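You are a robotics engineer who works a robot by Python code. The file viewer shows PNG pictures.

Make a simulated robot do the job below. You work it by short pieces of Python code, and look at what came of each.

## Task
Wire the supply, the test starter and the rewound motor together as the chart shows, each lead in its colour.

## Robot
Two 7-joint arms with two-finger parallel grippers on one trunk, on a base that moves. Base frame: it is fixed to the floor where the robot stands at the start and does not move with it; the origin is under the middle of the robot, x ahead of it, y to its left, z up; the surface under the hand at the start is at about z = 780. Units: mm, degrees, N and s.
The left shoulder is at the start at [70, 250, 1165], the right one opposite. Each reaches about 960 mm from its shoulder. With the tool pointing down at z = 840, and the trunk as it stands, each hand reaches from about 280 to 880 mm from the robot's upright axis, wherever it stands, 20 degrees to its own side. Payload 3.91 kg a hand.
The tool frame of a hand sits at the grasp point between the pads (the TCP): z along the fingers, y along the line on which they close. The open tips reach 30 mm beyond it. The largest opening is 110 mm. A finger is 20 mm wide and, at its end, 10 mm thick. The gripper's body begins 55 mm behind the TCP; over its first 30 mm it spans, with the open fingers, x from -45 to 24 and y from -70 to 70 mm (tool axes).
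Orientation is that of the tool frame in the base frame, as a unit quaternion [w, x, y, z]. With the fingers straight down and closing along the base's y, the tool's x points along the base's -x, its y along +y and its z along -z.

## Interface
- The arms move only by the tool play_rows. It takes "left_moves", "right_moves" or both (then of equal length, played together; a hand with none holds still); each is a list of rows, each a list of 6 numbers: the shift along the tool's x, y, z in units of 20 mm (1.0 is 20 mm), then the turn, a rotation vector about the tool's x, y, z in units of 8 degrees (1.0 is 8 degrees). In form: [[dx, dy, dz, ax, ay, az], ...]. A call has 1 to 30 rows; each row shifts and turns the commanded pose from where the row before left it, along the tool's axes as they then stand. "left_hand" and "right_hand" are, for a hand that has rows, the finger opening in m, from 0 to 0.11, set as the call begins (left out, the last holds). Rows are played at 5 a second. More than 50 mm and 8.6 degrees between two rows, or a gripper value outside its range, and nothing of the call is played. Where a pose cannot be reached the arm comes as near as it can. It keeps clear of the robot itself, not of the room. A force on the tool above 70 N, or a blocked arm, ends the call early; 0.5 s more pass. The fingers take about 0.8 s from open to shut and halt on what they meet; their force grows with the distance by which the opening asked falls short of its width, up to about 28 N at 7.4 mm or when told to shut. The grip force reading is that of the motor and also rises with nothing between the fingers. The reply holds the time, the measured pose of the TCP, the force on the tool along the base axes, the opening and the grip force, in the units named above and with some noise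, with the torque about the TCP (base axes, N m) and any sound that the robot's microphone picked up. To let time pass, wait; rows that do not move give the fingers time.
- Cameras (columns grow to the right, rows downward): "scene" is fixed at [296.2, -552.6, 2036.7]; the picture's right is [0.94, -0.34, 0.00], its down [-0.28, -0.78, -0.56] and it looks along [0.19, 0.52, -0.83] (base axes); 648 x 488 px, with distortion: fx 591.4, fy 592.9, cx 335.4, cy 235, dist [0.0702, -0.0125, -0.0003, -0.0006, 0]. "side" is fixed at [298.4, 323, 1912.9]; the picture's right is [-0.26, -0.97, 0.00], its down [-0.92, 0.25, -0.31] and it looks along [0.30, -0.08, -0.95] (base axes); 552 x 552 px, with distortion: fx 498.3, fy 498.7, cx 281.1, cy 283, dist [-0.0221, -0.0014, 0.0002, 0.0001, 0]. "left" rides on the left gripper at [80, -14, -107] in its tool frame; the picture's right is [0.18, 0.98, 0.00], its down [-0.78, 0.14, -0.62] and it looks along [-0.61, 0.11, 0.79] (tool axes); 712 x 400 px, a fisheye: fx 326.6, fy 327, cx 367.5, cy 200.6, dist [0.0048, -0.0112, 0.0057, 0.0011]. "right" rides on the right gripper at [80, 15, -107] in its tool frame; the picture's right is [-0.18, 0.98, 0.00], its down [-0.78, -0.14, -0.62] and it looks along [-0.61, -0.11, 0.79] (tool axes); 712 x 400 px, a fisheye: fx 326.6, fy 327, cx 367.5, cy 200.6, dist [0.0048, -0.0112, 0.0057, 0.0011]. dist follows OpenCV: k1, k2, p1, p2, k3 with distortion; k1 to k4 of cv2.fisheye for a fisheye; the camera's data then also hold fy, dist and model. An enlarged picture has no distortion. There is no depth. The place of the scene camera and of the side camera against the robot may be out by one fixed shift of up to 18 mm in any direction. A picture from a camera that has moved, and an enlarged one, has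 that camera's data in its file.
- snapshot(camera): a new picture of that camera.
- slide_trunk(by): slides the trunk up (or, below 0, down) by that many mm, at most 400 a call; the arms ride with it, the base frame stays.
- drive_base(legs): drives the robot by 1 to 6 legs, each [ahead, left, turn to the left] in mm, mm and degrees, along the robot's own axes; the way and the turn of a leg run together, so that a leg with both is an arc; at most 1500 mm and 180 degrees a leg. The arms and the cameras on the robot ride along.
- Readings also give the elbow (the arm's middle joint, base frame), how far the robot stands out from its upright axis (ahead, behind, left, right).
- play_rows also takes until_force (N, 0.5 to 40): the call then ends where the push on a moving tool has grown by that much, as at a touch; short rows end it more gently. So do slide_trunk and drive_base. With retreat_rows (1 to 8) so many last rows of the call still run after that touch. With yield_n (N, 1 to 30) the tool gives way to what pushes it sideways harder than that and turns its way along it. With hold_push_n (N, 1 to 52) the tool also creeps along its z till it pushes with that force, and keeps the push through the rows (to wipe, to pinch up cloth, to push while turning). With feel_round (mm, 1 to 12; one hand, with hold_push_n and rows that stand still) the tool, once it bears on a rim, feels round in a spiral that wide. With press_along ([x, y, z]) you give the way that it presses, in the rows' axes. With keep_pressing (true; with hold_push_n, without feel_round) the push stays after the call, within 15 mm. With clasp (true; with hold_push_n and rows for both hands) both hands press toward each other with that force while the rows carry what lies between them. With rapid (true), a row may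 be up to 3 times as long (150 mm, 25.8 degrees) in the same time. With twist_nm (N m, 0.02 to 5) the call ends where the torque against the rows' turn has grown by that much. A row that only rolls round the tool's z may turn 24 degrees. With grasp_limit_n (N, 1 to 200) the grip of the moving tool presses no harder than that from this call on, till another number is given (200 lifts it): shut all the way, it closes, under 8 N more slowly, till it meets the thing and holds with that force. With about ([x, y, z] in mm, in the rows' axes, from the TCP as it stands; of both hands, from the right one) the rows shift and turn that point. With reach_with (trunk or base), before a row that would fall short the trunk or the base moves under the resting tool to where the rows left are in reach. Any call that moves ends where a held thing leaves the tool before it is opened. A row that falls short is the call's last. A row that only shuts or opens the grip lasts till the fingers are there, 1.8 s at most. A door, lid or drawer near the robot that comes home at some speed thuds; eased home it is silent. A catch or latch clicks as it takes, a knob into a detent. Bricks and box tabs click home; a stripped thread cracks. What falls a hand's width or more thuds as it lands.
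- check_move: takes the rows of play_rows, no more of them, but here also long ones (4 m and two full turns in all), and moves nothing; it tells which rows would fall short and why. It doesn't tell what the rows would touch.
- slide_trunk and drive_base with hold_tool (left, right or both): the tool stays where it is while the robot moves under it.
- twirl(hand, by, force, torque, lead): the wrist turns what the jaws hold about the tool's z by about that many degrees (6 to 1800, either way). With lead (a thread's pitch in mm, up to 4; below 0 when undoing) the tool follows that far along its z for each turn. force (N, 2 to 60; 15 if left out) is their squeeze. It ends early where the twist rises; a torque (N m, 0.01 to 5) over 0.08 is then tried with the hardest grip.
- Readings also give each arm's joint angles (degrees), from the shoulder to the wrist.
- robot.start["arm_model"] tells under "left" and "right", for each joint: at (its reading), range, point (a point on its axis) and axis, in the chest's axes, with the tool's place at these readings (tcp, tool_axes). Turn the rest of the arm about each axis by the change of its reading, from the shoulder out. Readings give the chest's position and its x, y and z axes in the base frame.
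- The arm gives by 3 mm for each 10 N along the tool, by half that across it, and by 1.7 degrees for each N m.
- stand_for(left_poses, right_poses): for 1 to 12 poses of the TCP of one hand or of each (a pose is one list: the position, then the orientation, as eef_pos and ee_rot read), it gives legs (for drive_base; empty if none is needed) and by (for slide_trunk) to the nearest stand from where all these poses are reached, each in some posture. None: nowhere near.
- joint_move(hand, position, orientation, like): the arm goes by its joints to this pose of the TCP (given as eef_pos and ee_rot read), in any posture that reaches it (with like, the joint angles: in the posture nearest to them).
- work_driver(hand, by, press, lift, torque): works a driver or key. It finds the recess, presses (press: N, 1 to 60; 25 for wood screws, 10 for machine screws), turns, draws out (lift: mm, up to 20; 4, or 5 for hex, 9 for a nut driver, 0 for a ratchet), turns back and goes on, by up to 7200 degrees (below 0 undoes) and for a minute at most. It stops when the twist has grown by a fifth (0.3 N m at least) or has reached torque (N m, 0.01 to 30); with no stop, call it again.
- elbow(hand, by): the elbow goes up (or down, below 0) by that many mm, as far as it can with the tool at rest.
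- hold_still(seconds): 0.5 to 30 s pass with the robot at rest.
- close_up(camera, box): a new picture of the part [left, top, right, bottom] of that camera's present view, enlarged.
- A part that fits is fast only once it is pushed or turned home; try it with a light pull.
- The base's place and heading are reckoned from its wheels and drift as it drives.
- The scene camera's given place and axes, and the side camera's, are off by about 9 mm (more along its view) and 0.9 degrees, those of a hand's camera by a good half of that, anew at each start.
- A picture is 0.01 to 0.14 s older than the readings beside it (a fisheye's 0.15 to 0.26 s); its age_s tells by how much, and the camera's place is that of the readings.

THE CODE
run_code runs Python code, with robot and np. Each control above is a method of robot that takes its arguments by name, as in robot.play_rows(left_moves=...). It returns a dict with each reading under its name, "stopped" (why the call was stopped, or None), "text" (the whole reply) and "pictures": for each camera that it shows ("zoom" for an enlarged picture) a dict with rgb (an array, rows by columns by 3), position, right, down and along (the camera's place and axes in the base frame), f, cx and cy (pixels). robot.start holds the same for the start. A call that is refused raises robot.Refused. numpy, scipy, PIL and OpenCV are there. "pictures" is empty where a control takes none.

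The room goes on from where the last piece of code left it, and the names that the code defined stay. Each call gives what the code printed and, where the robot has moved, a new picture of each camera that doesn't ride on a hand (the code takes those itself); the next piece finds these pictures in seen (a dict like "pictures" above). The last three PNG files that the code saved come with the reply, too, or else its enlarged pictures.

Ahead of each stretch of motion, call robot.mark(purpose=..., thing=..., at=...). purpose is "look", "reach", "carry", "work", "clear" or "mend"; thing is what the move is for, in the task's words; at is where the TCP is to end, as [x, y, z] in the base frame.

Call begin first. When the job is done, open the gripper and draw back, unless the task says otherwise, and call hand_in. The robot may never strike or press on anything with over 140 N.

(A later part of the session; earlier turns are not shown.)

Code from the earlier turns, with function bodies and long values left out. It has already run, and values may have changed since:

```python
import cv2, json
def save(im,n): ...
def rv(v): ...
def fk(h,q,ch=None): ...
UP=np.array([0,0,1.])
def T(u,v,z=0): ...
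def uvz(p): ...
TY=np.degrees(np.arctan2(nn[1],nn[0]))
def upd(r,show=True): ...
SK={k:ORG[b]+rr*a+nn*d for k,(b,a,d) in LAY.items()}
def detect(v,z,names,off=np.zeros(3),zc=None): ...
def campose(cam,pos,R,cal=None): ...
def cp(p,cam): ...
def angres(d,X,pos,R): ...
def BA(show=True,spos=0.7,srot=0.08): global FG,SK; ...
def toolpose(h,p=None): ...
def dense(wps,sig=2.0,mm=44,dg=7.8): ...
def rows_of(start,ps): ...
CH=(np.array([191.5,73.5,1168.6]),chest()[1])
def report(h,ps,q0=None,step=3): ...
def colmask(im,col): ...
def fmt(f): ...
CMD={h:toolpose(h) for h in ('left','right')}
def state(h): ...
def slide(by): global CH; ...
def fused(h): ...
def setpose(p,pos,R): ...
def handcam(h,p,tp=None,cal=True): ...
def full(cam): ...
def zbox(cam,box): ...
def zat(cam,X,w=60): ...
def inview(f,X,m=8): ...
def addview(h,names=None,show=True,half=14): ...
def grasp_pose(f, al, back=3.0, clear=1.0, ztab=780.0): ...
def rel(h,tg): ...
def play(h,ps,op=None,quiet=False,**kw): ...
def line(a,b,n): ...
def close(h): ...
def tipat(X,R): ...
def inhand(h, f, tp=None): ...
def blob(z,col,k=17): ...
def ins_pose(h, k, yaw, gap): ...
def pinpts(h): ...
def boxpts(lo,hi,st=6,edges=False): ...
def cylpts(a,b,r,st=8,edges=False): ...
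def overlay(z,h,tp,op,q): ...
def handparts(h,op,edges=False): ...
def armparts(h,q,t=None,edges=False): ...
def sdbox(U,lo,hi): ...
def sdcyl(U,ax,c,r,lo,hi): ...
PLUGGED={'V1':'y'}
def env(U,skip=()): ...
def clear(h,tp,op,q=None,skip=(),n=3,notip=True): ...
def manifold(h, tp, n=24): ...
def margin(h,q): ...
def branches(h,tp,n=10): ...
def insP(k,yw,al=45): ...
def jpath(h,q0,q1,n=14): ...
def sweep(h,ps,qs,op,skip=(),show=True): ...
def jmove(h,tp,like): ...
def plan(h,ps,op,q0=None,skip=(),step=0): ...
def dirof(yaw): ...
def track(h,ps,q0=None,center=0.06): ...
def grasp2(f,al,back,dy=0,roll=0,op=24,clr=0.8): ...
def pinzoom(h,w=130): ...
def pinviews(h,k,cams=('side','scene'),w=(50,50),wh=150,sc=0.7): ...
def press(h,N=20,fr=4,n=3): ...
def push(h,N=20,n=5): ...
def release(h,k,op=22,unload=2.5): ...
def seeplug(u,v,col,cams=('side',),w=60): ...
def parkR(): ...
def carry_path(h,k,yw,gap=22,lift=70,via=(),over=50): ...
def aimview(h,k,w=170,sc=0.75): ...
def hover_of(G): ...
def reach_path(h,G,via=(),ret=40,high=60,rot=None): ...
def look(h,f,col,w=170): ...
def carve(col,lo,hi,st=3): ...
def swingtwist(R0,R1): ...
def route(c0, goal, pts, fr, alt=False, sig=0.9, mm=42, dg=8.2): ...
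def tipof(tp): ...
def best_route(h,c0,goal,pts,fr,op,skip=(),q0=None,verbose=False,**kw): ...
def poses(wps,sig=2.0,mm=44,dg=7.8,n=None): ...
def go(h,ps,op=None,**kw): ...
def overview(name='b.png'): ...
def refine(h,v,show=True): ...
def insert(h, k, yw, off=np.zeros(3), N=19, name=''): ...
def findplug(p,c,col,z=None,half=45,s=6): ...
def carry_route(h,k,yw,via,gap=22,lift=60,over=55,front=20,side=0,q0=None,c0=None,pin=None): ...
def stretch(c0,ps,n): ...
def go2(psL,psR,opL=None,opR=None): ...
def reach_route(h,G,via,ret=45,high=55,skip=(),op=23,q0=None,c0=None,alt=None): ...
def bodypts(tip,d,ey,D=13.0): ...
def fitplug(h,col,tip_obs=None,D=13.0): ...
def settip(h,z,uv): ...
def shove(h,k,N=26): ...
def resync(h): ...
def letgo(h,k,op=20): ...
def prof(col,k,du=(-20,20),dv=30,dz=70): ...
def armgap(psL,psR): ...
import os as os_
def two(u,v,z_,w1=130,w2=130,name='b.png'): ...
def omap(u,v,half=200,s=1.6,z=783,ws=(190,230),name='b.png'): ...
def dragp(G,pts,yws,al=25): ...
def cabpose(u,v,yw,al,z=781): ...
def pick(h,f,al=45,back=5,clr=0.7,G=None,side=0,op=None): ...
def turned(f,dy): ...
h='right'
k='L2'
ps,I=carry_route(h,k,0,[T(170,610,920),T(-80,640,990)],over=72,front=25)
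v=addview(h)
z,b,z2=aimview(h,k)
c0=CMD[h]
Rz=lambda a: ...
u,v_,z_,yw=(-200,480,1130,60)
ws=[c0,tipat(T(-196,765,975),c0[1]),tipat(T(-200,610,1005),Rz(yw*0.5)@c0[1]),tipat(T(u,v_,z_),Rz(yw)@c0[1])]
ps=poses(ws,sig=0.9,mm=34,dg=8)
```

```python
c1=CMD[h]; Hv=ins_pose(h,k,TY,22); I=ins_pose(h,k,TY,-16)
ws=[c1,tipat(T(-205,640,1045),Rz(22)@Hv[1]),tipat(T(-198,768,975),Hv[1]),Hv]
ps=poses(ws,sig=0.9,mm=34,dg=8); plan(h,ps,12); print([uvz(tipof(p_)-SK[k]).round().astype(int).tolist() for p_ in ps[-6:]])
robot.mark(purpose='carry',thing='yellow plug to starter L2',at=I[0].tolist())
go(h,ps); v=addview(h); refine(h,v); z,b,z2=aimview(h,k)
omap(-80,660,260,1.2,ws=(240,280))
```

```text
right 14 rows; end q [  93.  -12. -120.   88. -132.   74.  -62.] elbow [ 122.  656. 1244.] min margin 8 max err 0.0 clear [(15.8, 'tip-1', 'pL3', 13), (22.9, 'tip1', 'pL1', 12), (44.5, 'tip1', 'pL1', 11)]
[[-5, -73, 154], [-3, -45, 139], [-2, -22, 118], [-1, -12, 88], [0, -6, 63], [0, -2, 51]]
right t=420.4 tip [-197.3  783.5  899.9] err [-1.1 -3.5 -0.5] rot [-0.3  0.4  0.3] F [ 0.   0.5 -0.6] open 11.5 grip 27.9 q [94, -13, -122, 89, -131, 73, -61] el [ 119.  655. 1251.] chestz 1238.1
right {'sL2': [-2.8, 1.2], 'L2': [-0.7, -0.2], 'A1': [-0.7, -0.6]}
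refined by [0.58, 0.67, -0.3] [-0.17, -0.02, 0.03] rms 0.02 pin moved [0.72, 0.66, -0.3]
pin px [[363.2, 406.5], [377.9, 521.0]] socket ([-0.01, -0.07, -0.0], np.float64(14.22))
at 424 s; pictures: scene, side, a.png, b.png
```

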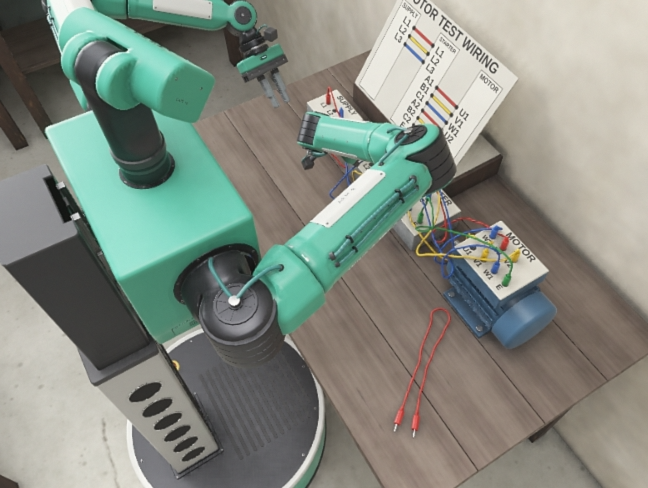

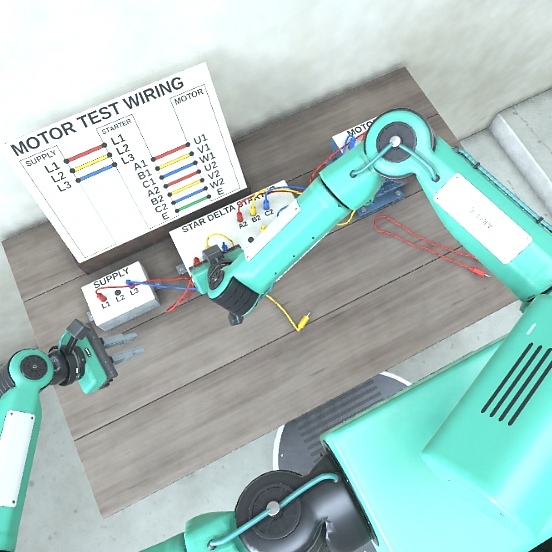

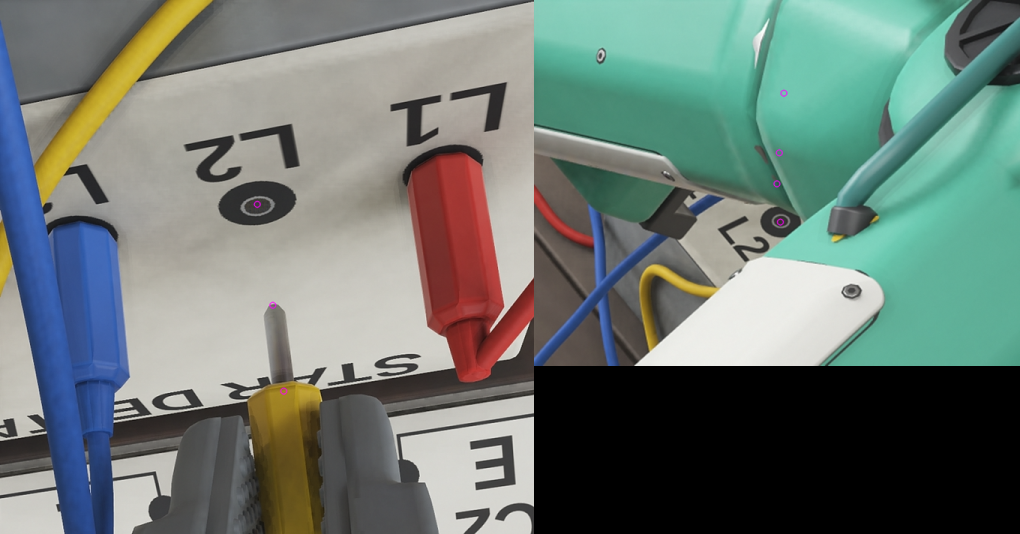

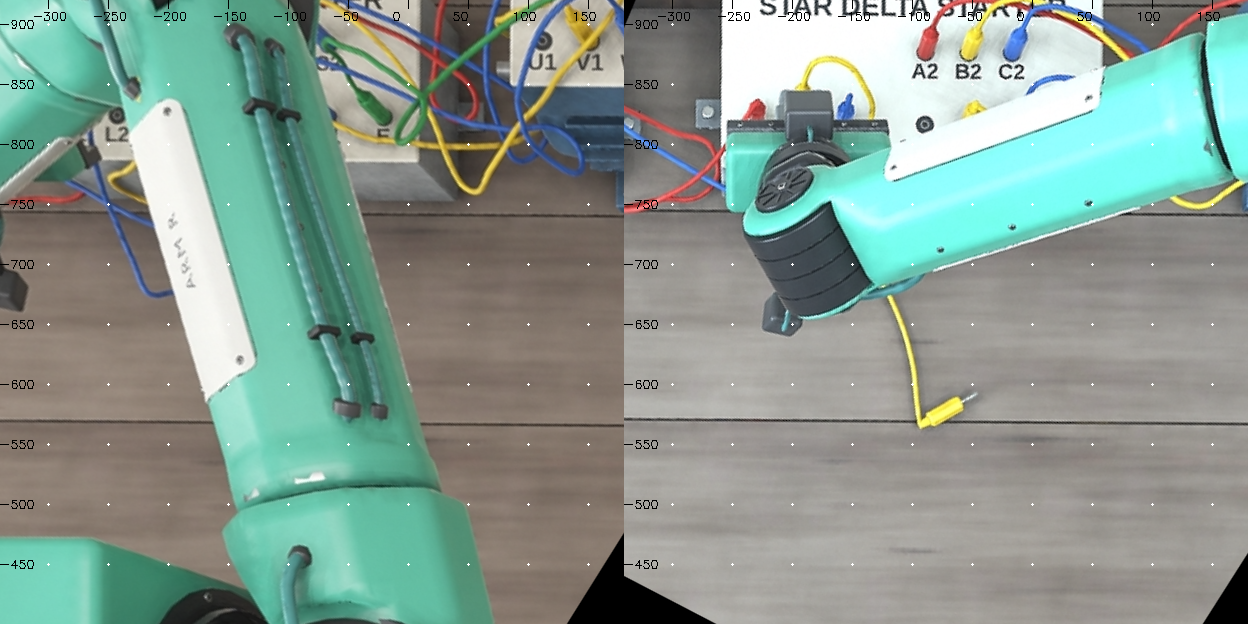

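```python
settip(h,z,np.array([273.5,303.8])/0.75)
r,d=insert(h,k,0,name='yellow',N=20)
z=zat(h,SK[k]+UP*15,200); save(cv2.resize(z['rgb'],None,fx=0.7,fy=0.7,interpolation=cv2.INTER_AREA),'a.png')
```

```text
tip along -0.1 side 0.2
stopped in row 12  heard snap pin-socket [ -0.8   0.7 -16.8]
right t=426.8 tip [-196.5  787.1  860.8] err [-1.1 -2.1 -0.4] rot [ 0.1 -0.1  0.5] F [-3.2  1.5  2.4] open 11.5 grip 28.1 q [88, -12, -122, 86, -137, 73, -62] el [ 119.  654. 1212.] chestz 1236.4
at 427 s; pictures: scene, side, a.png
```

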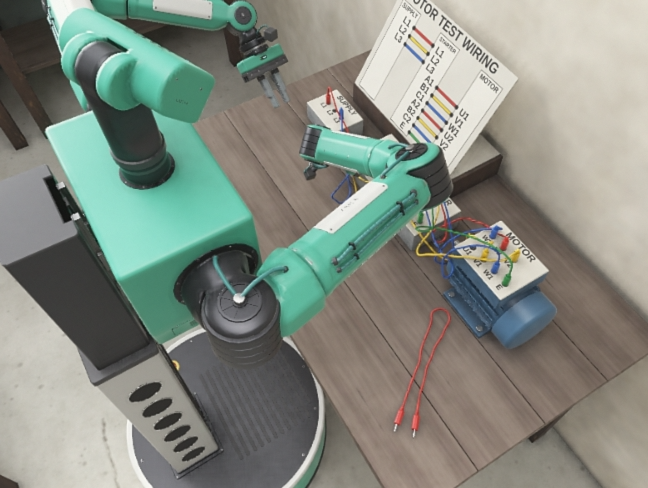

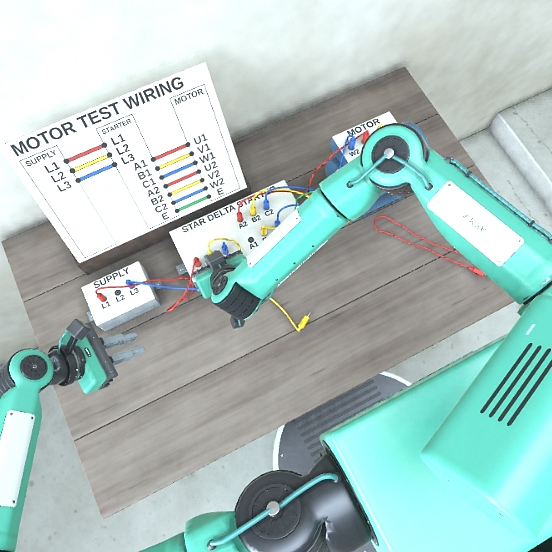

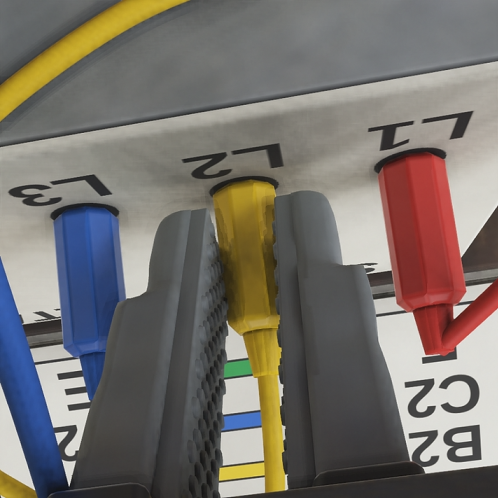

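```python
PLUGGED['L2']='y'; letgo(h,'L2',18); resync(h)
fr1=seeplug(381,515,'r',('scene',)); fr2=seeplug(354,493,'r',('scene',)); fy2=seeplug(-70,578,'y',('side',))
VERB=True
for nm,f in (('fr1',fr1),('fr2',fr2)):
    G=grasp_pose(f,45,back=5); print(nm,[b[1].round().tolist() for b in branches('right',G)])
    ps,qg=reach_route('right',G,[T(-80,660,990),T(200,600,930)],ret=100,high=35,skip=('L2',))
    for kk,yw_ in (('U1',0),('A1',8)): carry_route('right',kk,yw_,[T(280,600,980)] if kk=='U1' else [T(150,620,940)],q0=qg,c0=G,pin=inhand('right',f,G),over=25,front=55)
print('LEFT'); GL=grasp_pose(fy2,45,back=5); HL=hover_of(GL); print([b[1].round().tolist() for b in branches('left',GL)])
psL,qL=best_route('left',CMD['left'],HL,[T(-200,570,900),tipof(HL)+UP*30-GL[1][:,2]*15],[0.6,0.97],20)
qg=track('left',line(HL,GL,2),qL)[-1][0]
carry_route('left','sL2',0,[T(-130,640,980),T(-300,700,990)],q0=qg,c0=GL,pin=inhand('left',fy2,GL),over=55)
omap(-80,660,260,1.2,ws=(240,280))
```

```text
right t=427.6 tip [-194.1  788.2  860.6] err [ 1.  -0.7 -0.3] rot [-0.4  0.6 -0.1] F [-0.5 -0.7  0. ] open 18.5 grip 0.1 q [88, -12, -122, 86, -136, 73, -62] el [ 124.  656. 1214.] chestz 1236.6 None
scene uvz [381.7 512.9 786.5] yaw -122.5 w 13.0 l 29.6
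scene uvz [355.5 490.1 786.5] yaw -131.7 w 12.8 l 29.4
side uvz [-72.3 575.4 786.5] yaw -48.1 w 13.8 l 30.1
fr1 [[79.0, 54.0, -126.0, 113.0, 79.0, -94.0, 20.0], [84.0, 52.0, -133.0, 113.0, -98.0, 90.0, -160.0], [62.0, 59.0, -105.0, 113.0, 72.0, -105.0, 17.0], [63.0, 59.0, -105.0, 113.0, -108.0, 105.0, -163.0]]
   option -61 20 [  90.   51. -135.  115.  -95.   91. -159.] err 0.0 lowest elbow 1218 margin 11
twist -61 right 20 rows; end q [  90.   51. -135.  115.  -95.   91. -159.] elbow [ 526.  527. 1219.] min margin 11 max err 0.0 clear [(5.7, 'tip-1', 'pL3', 0), (30.2, 'tip-1', 'pL3', 1), (69.6, 'tip-1', 'pL3', 2)]
  at grasp [  85.   51. -135.  113.  -98.   89. -160.] [(47.7, 'dbox', 'table'), (51.2, 'rail', 'table')]
   option 61 16 [  94.   52. -108.  128. -144.   71.  -90.] err 0.0 lowest elbow 1207 margin 5
twist 61 right 16 rows; end q [  94.   52. -108.  128. -144.   71.  -90.] elbow [ 525.  528. 1247.] min margin 5 max err 0.0 clear [(15.5, 'tip-1', 'pV1', 15), (25.7, 'tip-1', 'pV1', 14), (52.4, 'tip-1', 'pV1', 13)]
  seated [  89.   51. -109.  127. -150.   70.  -88.] [(5.1, 'fin-1', 'pV1'), (7.0, 'tip-1', 'pV1'), (19.1, 'fin-1', 'term')]
  last tips [[66, -145, 42], [50, -122, 51], [33, -100, 59], [16, -77, 68], [2, -47, 70], [0, -17, 58], [0, -2, 51]]
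   option 51 17 [  84.    9. -112.  104. -149.   76.  -75.] err 0.0 lowest elbow 1189 margin 13
twist 51 right 17 rows; end q [  84.    9. -112.  104. -149.   76.  -75.] elbow [ 268.  663. 1189.] min margin 13 max err 0.0 clear [(14.1, 'tip-1', 'pB1', 16), (24.1, 'tip-1', 'pB1', 15), (50.8, 'tip-1', 'pB1', 14)]
  seated [  81.    8. -115.  101. -152.   74.  -73.] [(2.9, 'fin-1', 'pB1'), (6.6, 'tip-1', 'pB1'), (19.1, 'fin-1', 'sta')]
  last tips [[153, -126, 85], [114, -108, 82], [75, -90, 80], [36, -72, 78], [4, -46, 71], [0, -17, 58], [0, -2, 51]]
fr2 [[77.0, 54.0, -124.0, 114.0, 84.0, -93.0, 28.0], [76.0, 55.0, -123.0, 114.0, -96.0, 94.0, -152.0]]
   option -49 20 [  86.   53. -131.  116.  -90.   91. -151.] err 0.0 lowest elbow 1206 margin 11
twist -49 right 20 rows; end q [  86.   53. -131.  116.  -90.   91. -151.] elbow [ 531.  520. 1206.] min margin 11 max err 0.0 clear [(5.6, 'tip-1', 'pL3', 0), (29.3, 'tip-1', 'pL3', 1), (67.8, 'tip-1', 'pL3', 2)]
  at grasp [  82.   52. -131.  114.  -93.   89. -152.] [(47.7, 'dbox', 'table'), (51.2, 'rail', 'table')]
   option 49 16 [  93.   52. -107.  128. -144.   72.  -91.] err 0.0 lowest elbow 1194 margin 6
twist 49 right 16 rows; end q [  93.   52. -107.  128. -144.   72.  -91.] elbow [ 526.  528. 1243.] min margin 6 max err 0.0 clear [(15.5, 'tip-1', 'pV1', 15), (25.3, 'tip-1', 'pV1', 14), (51.0, 'tip-1', 'pV1', 13)]
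  seated [  88.   51. -108.  127. -150.   70.  -89.] [(5.1, 'fin-1', 'pV1'), (7.0, 'tip-1', 'pV1'), (19.1, 'fin-1', 'term')]
  last tips [[66, -144, 42], [49, -122, 51], [32, -99, 59], [15, -77, 68], [1, -46, 69], [0, -16, 57], [0, -2, 51]]
   option 39 17 [  84.    9. -112.  104. -149.   76.  -75.] err 0.0 lowest elbow 1189 margin 14
twist 39 right 17 rows; end q [  84.    9. -112.  104. -149.   76.  -75.] elbow [ 268.  663. 1189.] min margin 14 max err 0.0 clear [(14.1, 'tip-1', 'pB1', 16), (23.9, 'tip-1', 'pB1', 15), (50.0, 'tip-1', 'pB1', 14)]
  seated [  81.    8. -114.  101. -152.   74.  -73.] [(2.9, 'fin-1', 'pB1'), (6.6, 'tip-1', 'pB1'), (19.1, 'fin-1', 'sta')]
  last tips [[149, -124, 84], [110, -106, 82], [72, -89, 80], [34, -72, 78], [4, -46, 70], [0, -16, 58], [0, -2, 51]]
LEFT
[[73.0, 39.0, -130.0, 127.0, -8.0, -40.0, -100.0], [82.0, 31.0, -142.0, 127.0, 163.0, 42.0, 98.0]]
   option -18 11 [ -6.  32. -36. 132.  32. -62. 167.] err 0.0 lowest elbow 890 margin 1
twist -18 left 11 rows; end q [ -6.  32. -36. 132.  32. -62. 167.] elbow [-479.  252.  890.] min margin 1 max err 0.0 clear [(78.2, 'dbox', 'table', 10), (93.9, 'dbox', 'table', 9), (116.6, 'elbow', 'table', 8)]
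   option 135 20 [ 23.  64. -40. 114.  30. -54.  50.] err 2.7 lowest elbow 877 margin 1
   option -225 30 [108.  -4. 146. 119. -23. -72. 171.] err 204.9 lowest elbow 841 margin 1
twist 135 left 20 rows; end q [ 23.  64. -40. 114.  30. -54.  50.] elbow [-633.  359. 1072.] min margin 1 max err 2.7 clear [(15.5, 'tip-1', 'psL3', 19), (25.8, 'tip-1', 'psL3', 18), (52.8, 'elbow', 'table', 5)]
  seated [ 21.  62. -41. 111.  26. -51.  51.] [(5.1, 'fin-1', 'psL3'), (5.4, 'fin1', 'psL1'), (6.9, 'tip-1', 'psL3')]
  last tips [[88, -93, 140], [66, -75, 131], [44, -57, 123], [22, -39, 114], [3, -20, 97], [0, -7, 67], [0, -2, 51]]
at 428 s; pictures: scene, side, b.png
```

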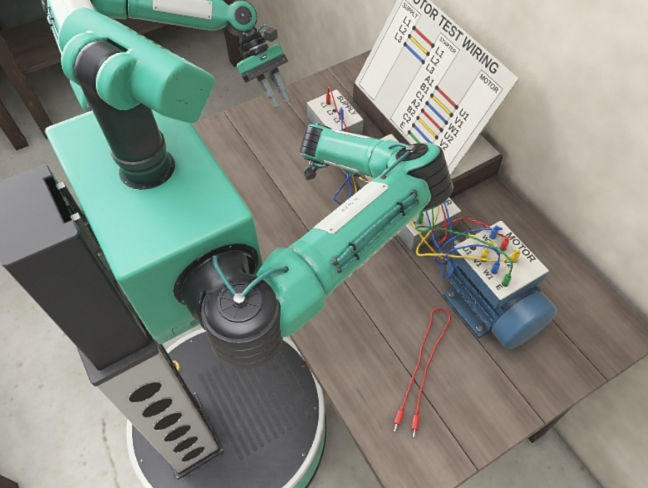

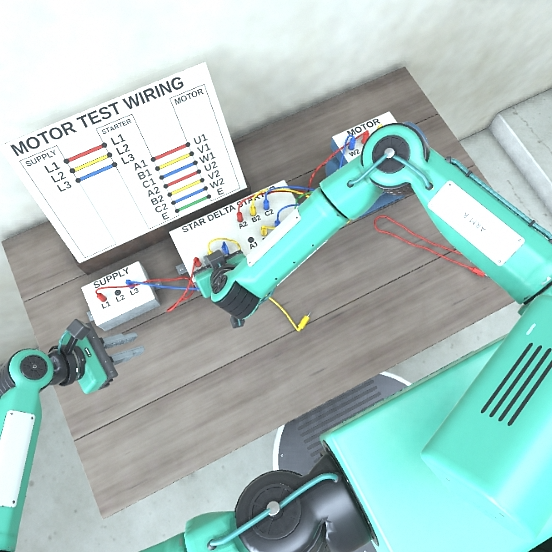

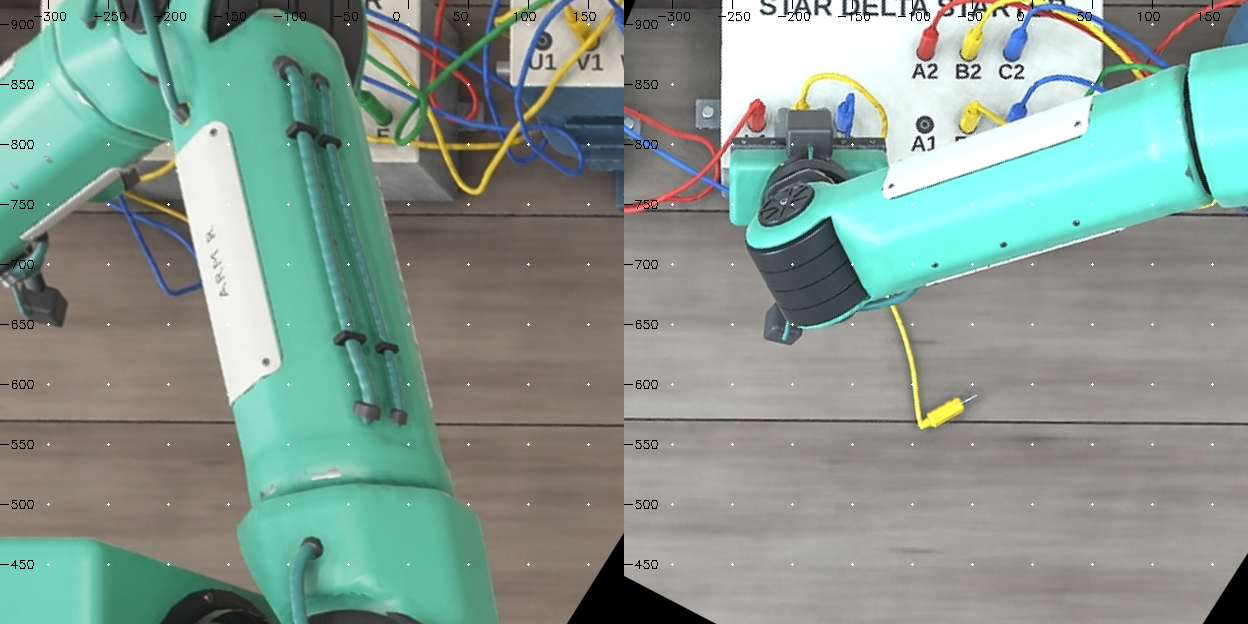

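```python
VERB=False
for dy in (0,-8,-14):
  for al in (45,55):
    f_=turned(fy2,dy); GL=grasp_pose(f_,al,back=5); HL=hover_of(GL); print('dy',dy,'al',al)
    psL,qL=best_route('left',CMD['left'],HL,[T(-200,570,880),tipof(HL)+UP*15-GL[1][:,2]*15],[0.5,0.97],20)
    print('   ',robot.check_move(left_moves=rows_of(CMD['left'],psL+line(HL,GL,2)))['text'][:200])
    qg=track('left',line(HL,GL,2),qL)[-1][0]
    pc,I=carry_route('left','sL2',0,[T(-110,650,950),T(-300,700,990)],q0=qg,c0=GL,pin=inhand('left',f_,GL),over=55,lift=45)
    print('    lowest elbow',round(min(fk('left',q,CH)[2][3][2] for q,_ in track('left',pc,qg))))
```

```text
dy 0 al 45
twist -18 left 11 rows; end q [ -5.  33. -37. 132.  31. -61. 169.] elbow [-487.  259.  894.] min margin 1 max err 0.0 clear [(78.2, 'dbox', 'table', 10), (92.2, 'dbox', 'table', 9), (110.8, 'dbox', 'table', 8)]
    every row is in reach
twist 135 left 20 rows; end q [ 25.  65. -43. 114.  30. -53.  52.] elbow [-636.  362. 1080.] min margin 3 max err 0.0 clear [(15.5, 'tip-1', 'psL3', 19), (25.5, 'tip-1', 'psL3', 18), (50.7, 'elbow', 'table', 5)]
  seated [ 23.  63. -44. 111.  26. -50.  53.] [(5.1, 'fin-1', 'psL3'), (5.4, 'fin1', 'psL1'), (6.9, 'tip-1', 'psL3')]
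  last tips [[86, -91, 139], [64, -73, 130], [42, -56, 122], [21, -38, 114], [2, -20, 96], [0, -7, 66], [0, -2, 51]]
    lowest elbow 881
dy 0 al 55
twist -19 left 11 rows; end q [ -2.  26. -37. 132.  28. -79. 169.] elbow [-442.  278.  870.] min margin 1 max err 0.0 clear [(75.3, 'elbow', 'table', 10), (77.2, 'elbow', 'table', 9), (92.0, 'elbow', 'table', 8)]
    left hand would fall short: row 8, 9, 10, 11, 12, 13 (row 8: the arm would meet the other arm; short by 35.0 mm and 3.0 degrees; another posture of the arm reaches the last pose; with reach_with the r
twist 135 left 20 rows; end q [ 18.  65. -39. 115.  14. -46.  61.] elbow [-636.  341. 1068.] min margin 2 max err 0.0 clear [(14.5, 'tip-1', 'psL3', 19), (22.9, 'tip-1', 'psL3', 18), (35.6, 'elbow', 'table', 5)]
  seated [ 15.  62. -40. 111.   9. -43.  62.] [(5.7, 'fin-1', 'psL3'), (6.1, 'fin1', 'psL1'), (6.9, 'tip-1', 'psL3')]
  last tips [[86, -90, 138], [64, -72, 130], [42, -55, 121], [20, -37, 113], [2, -18, 95], [0, -6, 65], [0, 0, 50]]
    lowest elbow 863
dy -8 al 45
twist -12 left 11 rows; end q [  7.  42. -48. 130.  40. -55. 169.] elbow [-535.  321.  932.] min margin 1 max err 0.0 clear [(78.2, 'dbox', 'table', 10), (92.0, 'dbox', 'table', 9), (110.5, 'dbox', 'table', 8)]
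    every row is in reach
twist 129 left 20 rows; end q [ 32.  68. -52. 114.  29. -51.  56.] elbow [-643.  371. 1103.] min margin 4 max err 0.0 clear [(15.5, 'tip-1', 'psL3', 19), (25.1, 'tip-1', 'psL3', 18), (54.1, 'tip-1', 'psL3', 17)]
  seated [ 30.  66. -53. 111.  25. -48.  58.] [(5.1, 'fin-1', 'psL3'), (5.4, 'fin1', 'psL1'), (6.9, 'tip-1', 'psL3')]
  last tips [[85, -90, 139], [64, -73, 130], [42, -55, 122], [20, -38, 113], [2, -19, 95], [0, -7, 66], [0, -2, 51]]
    lowest elbow 917
dy -8 al 55
twist -13 left 11 rows; end q [  7.  34. -44. 130.  37. -74. 170.] elbow [-490.  329.  900.] min margin 1 max err 0.0 clear [(73.8, 'elbow', 'table', 10), (74.6, 'elbow', 'table', 9), (91.4, 'elbow', 'table', 8)]
    left hand would fall short: row 8, 9, 10, 11, 12, 13 (row 8: the arm would meet the other arm; short by 38.0 mm and 3.0 degrees; another posture of the arm reaches the last pose; with reach_with the r
twist 128 left 20 rows; end q [ 23.  67. -47. 115.  12. -45.  66.] elbow [-642.  351. 1088.] min margin 3 max err 0.0 clear [(14.5, 'tip-1', 'psL3', 19), (22.5, 'tip-1', 'psL3', 18), (51.1, 'tip-1', 'psL3', 17)]
  seated [ 20.  65. -48. 111.   7. -42.  68.] [(5.7, 'fin-1', 'psL3'), (6.1, 'fin1', 'psL1'), (6.9, 'tip-1', 'psL3')]
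  last tips [[85, -90, 138], [63, -72, 130], [41, -54, 121], [20, -36, 112], [2, -18, 94], [0, -6, 65], [0, 0, 50]]
    lowest elbow 890
dy -14 al 45
twist -8 left 11 rows; end q [ 20.  48. -61. 128.  47. -48. 170.] elbow [-564.  376.  975.] min margin 1 max err 0.0 clear [(78.2, 'dbox', 'table', 10), (91.9, 'dbox', 'table', 9), (110.3, 'dbox', 'table', 8)]
    left hand would fall short: row 8, 9, 10, 11, 12, 13 (row 8: the arm would meet the other arm; short by 19.0 mm and 1.0 degrees; another posture of the arm reaches the last pose; with reach_with the r
twist 124 left 19 rows; end q [ 42.  70. -64. 114.  29. -49.  61.] elbow [-648.  381. 1127.] min margin 5 max err 0.0 clear [(15.5, 'tip-1', 'psL3', 18), (25.6, 'tip-1', 'psL3', 17), (55.6, 'tip-1', 'psL3', 16)]
  seated [ 39.  68. -65. 111.  24. -46.  63.] [(5.1, 'fin-1', 'psL3'), (5.4, 'fin1', 'psL1'), (6.9, 'tip-1', 'psL3')]
  last tips [[92, -95, 141], [68, -77, 132], [45, -58, 123], [22, -39, 114], [3, -20, 97], [0, -7, 66], [0, -2, 51]]
    lowest elbow 959
dy -14 al 55
twist -8 left 11 rows; end q [ 17.  40. -53. 129.  44. -68. 170.] elbow [-522.  374.  935.] min margin 1 max err 0.0 clear [(78.2, 'elbow', 'table', 10), (85.8, 'elbow', 'table', 9), (122.5, 'elbow', 'table', 8)]
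    left hand would fall short: row 8, 9, 10, 11, 12, 13 (row 8: the arm would meet the other arm; short by 41.0 mm and 2.0 degrees; another posture of the arm reaches the last pose; with reach_with the r
twist 123 left 19 rows; end q [ 30.  70. -56. 115.  11. -44.  71.] elbow [-647.  360. 1107.] min margin 4 max err 0.0 clear [(14.5, 'tip-1', 'psL3', 18), (23.0, 'tip-1', 'psL3', 17), (52.6, 'tip-1', 'psL3', 16)]
  seated [ 27.  67. -56. 111.   5. -42.  74.] [(5.7, 'fin-1', 'psL3'), (6.1, 'fin1', 'psL1'), (6.9, 'tip-1', 'psL3')]
  last tips [[91, -95, 141], [68, -76, 132], [45, -57, 122], [22, -38, 113], [2, -18, 95], [0, -6, 65], [0, 0, 50]]
    lowest elbow 922
at 428 s; pictures: scene, side
```

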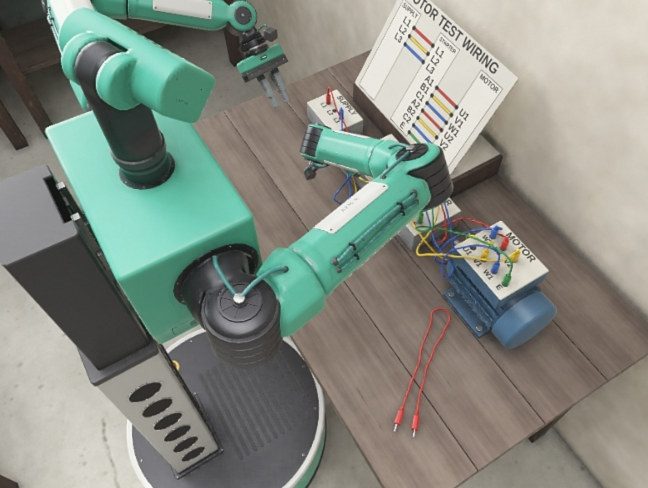

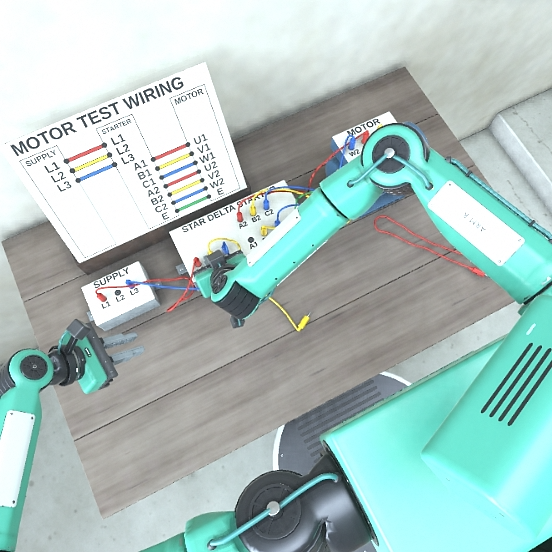

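```python
h='right'; GR=grasp_pose(fr2,45,back=5)
ps,qg=reach_route('right',GR,[T(-80,660,990),T(200,590,930)],ret=100,high=35,skip=('L2',))
robot.mark(purpose='reach',thing='plug of the red lead (starter A1 - motor U1)',at=GR[0].tolist())
go(h,ps); g=look(h,fr2,'r')
fy2=seeplug(-70,578,'y',('scene','side'))
two(-200,720,830,170,210)
```

```text
twist -49 right 20 rows; end q [  86.   53. -131.  116.  -90.   91. -151.] elbow [ 531.  520. 1206.] min margin 11 max err 0.0 clear [(5.6, 'tip-1', 'pL3', 0), (29.1, 'tip-1', 'pL3', 1), (67.6, 'tip-1', 'pL3', 2)]
  at grasp [  82.   52. -131.  114.  -93.   89. -152.] [(47.7, 'dbox', 'table'), (51.2, 'rail', 'table')]
right t=432.2 tip [353.4 496.2 814.8] err [ 1.6  0.8 -3.7] rot [ 0.  -0.1  0.2] F [-1.  -0.3  0. ] open 18.5 grip 0.1 q [82, 54, -127, 116, -93, 93, -152] el [ 540.  508. 1193.] chestz 1239.3
right uvz [356.9 491.4 786.5] yaw -131.5 w 13.0 l 30.1
scene uvz [-72.9 575.3 786.5] yaw -48.4 w 15.3 l 31.9
side uvz [-72.3 575.4 786.5] yaw -48.1 w 13.8 l 30.1
at 432 s; pictures: scene, side, a.png, b.png
```

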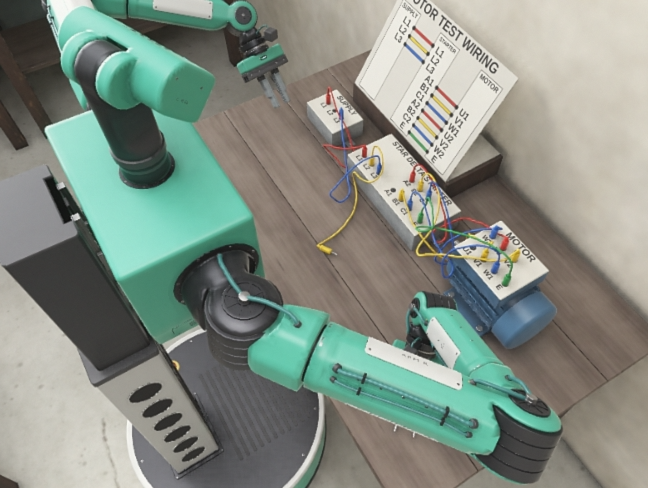

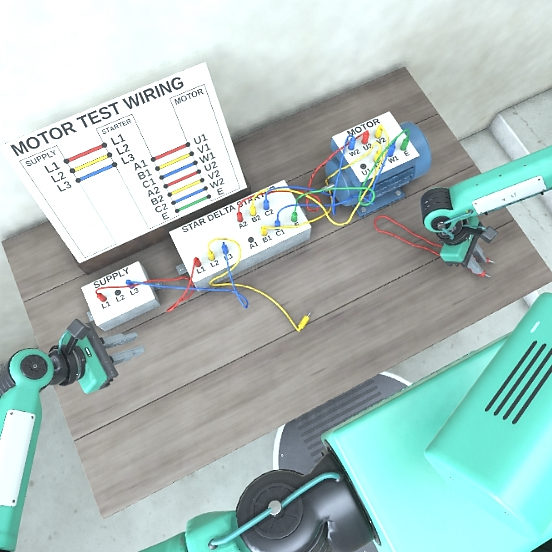

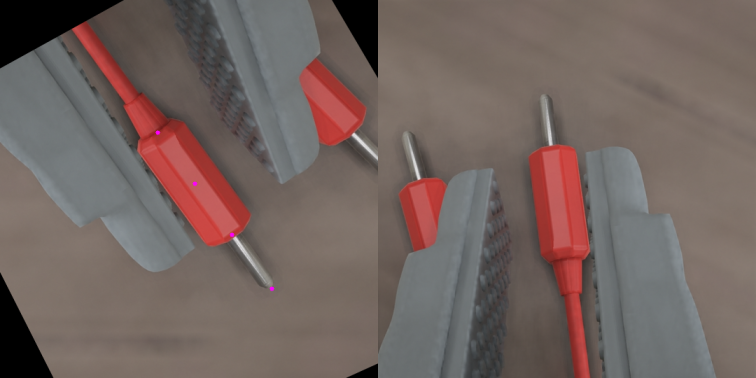

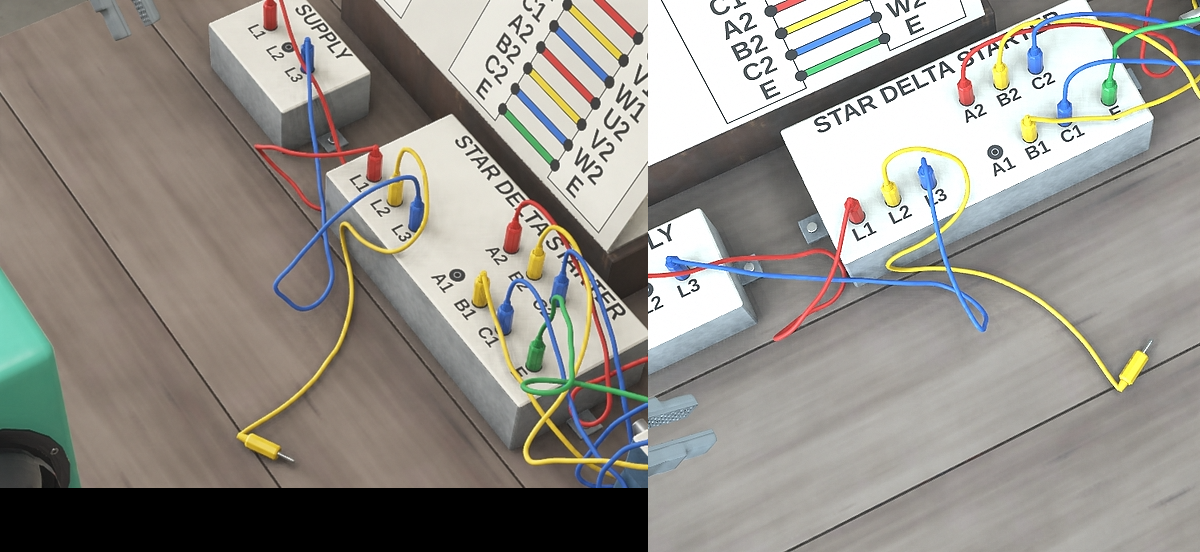

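```python
fr2=g; h='left'
f_=turned(fy2,-10); GL=grasp_pose(f_,45,back=5); HL=hover_of(GL)
psL,qL=best_route('left',CMD['left'],HL,[T(-200,565,885),tipof(HL)+UP*15-GL[1][:,2]*15],[0.5,0.97],20)
robot.mark(purpose='reach',thing='other plug of the yellow lead',at=GL[0].tolist())
go(h,psL,24); g=look(h,fy2,'y')
```

```text
twist -10 left 11 rows; end q [ 11.  45. -52. 129.  43. -52. 170.] elbow [-548.  341.  948.] min margin 1 max err 0.0 clear [(78.2, 'dbox', 'table', 10), (92.1, 'dbox', 'table', 9), (111.3, 'dbox', 'table', 8)]
left t=435.3 tip [-78.8 574.1 818.5] err [0.1 1.1 0. ] rot [ 0.1  0.3 -0.4] F [ 0.5  0.3 -0.3] open 23.6 grip 0.1 q [11, 45, -52, 129, 43, -52, 169] el [-550.  337.  949.] chestz 1236.8
left uvz [-70.6 575.9 786.5] yaw -48.2 w 13.6 l 30.0
at 435 s; pictures: scene, side, a.png
```

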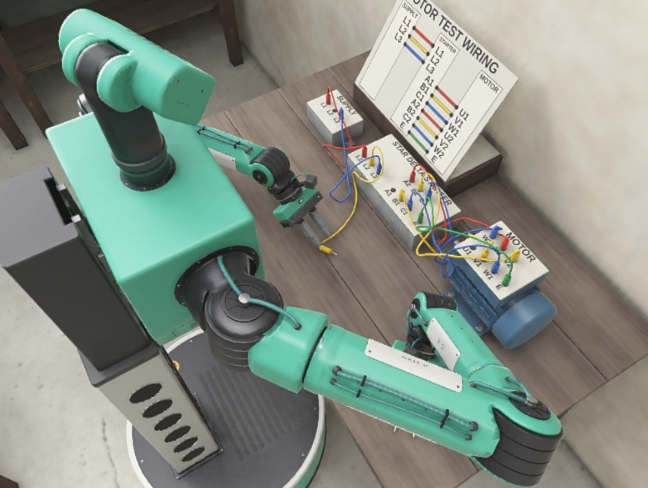

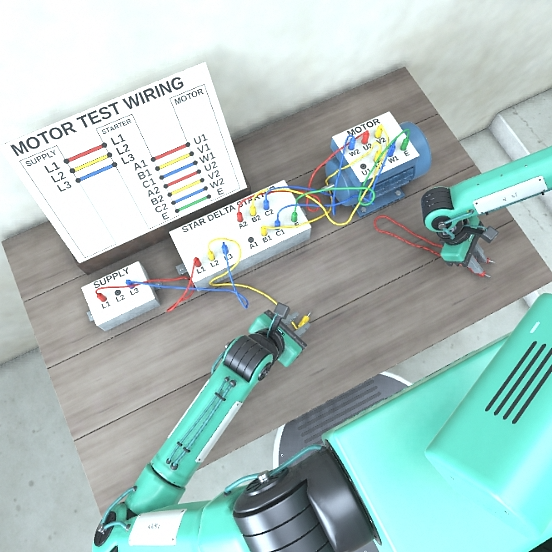

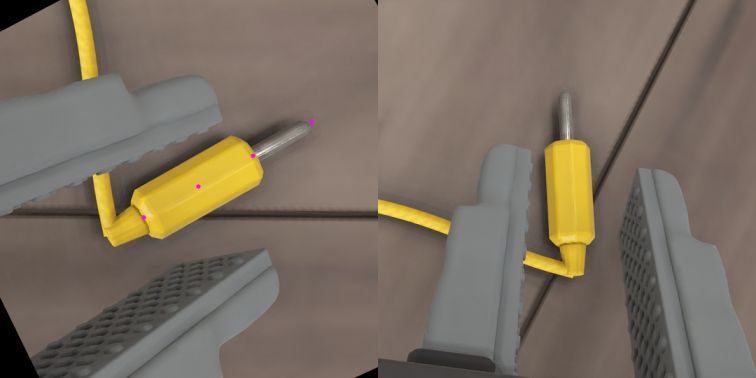

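```python
fy2=g; f_=turned(fy2,-9)
z=pick(h,f_,al=45,back=4.5,clr=0.8)
prof('r','sL2',du=(-40,40),dv=60,dz=90)
two(-400,800,860,70,100)
```

```text
Fz 0.4 corner 781.5 pin [19.   0.  52.1]
left t=436.8 tip [-68.3 576.1 788. ] err [-0.8  0.8  0.1] rot [-0.2 -0.2  0. ] F [ 0.  -0.4  0.4] open 11.6 grip 28.0 q [4, 38, -46, 125, 40, -53, 163] el [-516.  306.  914.] chestz 1237.8
[[367.4, 285.6], [348.5, 433.1], [311.9, 718.9]]
sL2 r [(-35, [2.0, 22.0]), (-25, [-4.0, 36.0]), (-15, [-2.0, 62.0]), (-5, [-7.0, 64.0]), (5, [-8.0, 56.0]), (15, [-9.0, 46.0]), (25, [-12.0, 38.0]), (35, [-12.0, 31.0])]
at 437 s; pictures: scene, side, p.png, b.png
```

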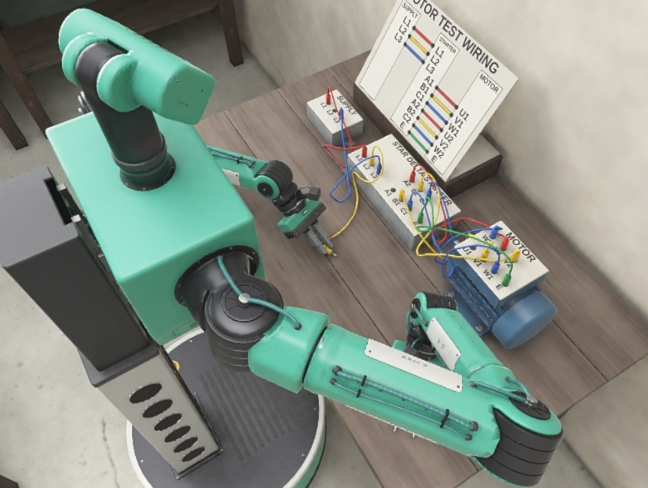

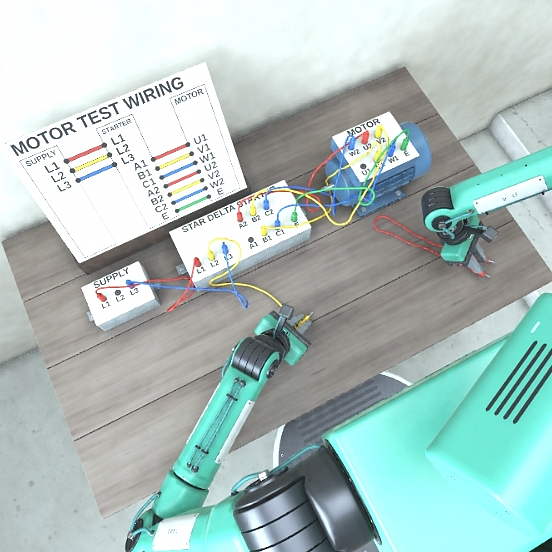

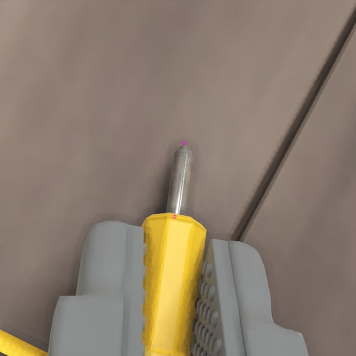

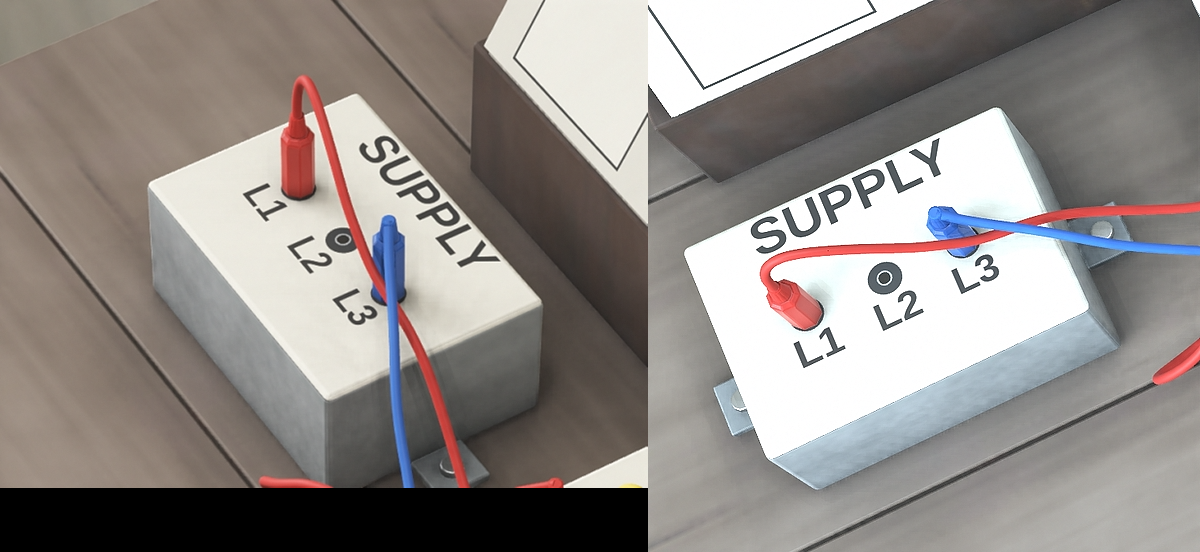

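```python
os_.remove('p.png'); os_.remove('b.png'); k='sL2'
settip(h,z,np.array([183.5,145])*2.0)
c0=CMD[h]; Hv=ins_pose(h,k,TY,22); Hv=(Hv[0]+T(0,6),Hv[1]); I=ins_pose(h,k,TY,-16)
pts=[tipof(c0)+UP*45,T(-110,655,960),T(-290,720,1000),tipof(Hv)+UP*68+T(0,3)]
ps,q=best_route(h,c0,Hv,pts,[0.05,0.38,0.7,0.96],12)
print([uvz(tipof(p_)-SK[k]).round().astype(int).tolist() for p_ in ps[-7:]], 'lowest elbow',round(min(fk('left',q,CH)[2][3][2] for q,_ in track('left',ps))))
robot.mark(purpose='carry',thing='yellow plug to supply L2',at=I[0].tolist())
go(h,ps); v=addview(h); refine(h,v); z,b,z2=aimview(h,k)
two(-280,770,850,150,190)
```

```text
tip along -0.8 side 0.0
twist 128 left 20 rows; end q [ 35.  68. -54. 113.  30. -51.  56.] elbow [-642.  377. 1105.] min margin 5 max err 0.0 clear [(14.2, 'tip-1', 'psL3', 19), (22.2, 'tip-1', 'psL3', 18), (50.5, 'tip1', 'psL1', 17)]
[[104, -78, 153], [76, -55, 144], [48, -32, 134], [20, -9, 124], [1, 5, 98], [0, 5, 66], [0, 4, 50]] lowest elbow 914
left t=441.3 tip [-416.   822.   890.5] err [1.7 1.7 1.2] rot [-0.  -0.   0.4] F [ 1.5 -0.1  0.6] open 11.5 grip 28.1 q [30, 66, -48, 113, 30, -53, 54] el [-640.  370. 1090.] chestz 1238.7
left {'sL2': [-0.8, -0.4]}
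refined by [0.73, 0.16, 0.13] [-0.05, -0.03, -0.01] rms 0.0 pin moved [0.78, 0.18, 0.14]
pin px [[333.5, 433.6], [320.1, 537.8]] socket ([-0.04, 0.0, -0.0], np.float64(14.14))
at 441 s; pictures: scene, side, a.png, b.png
```

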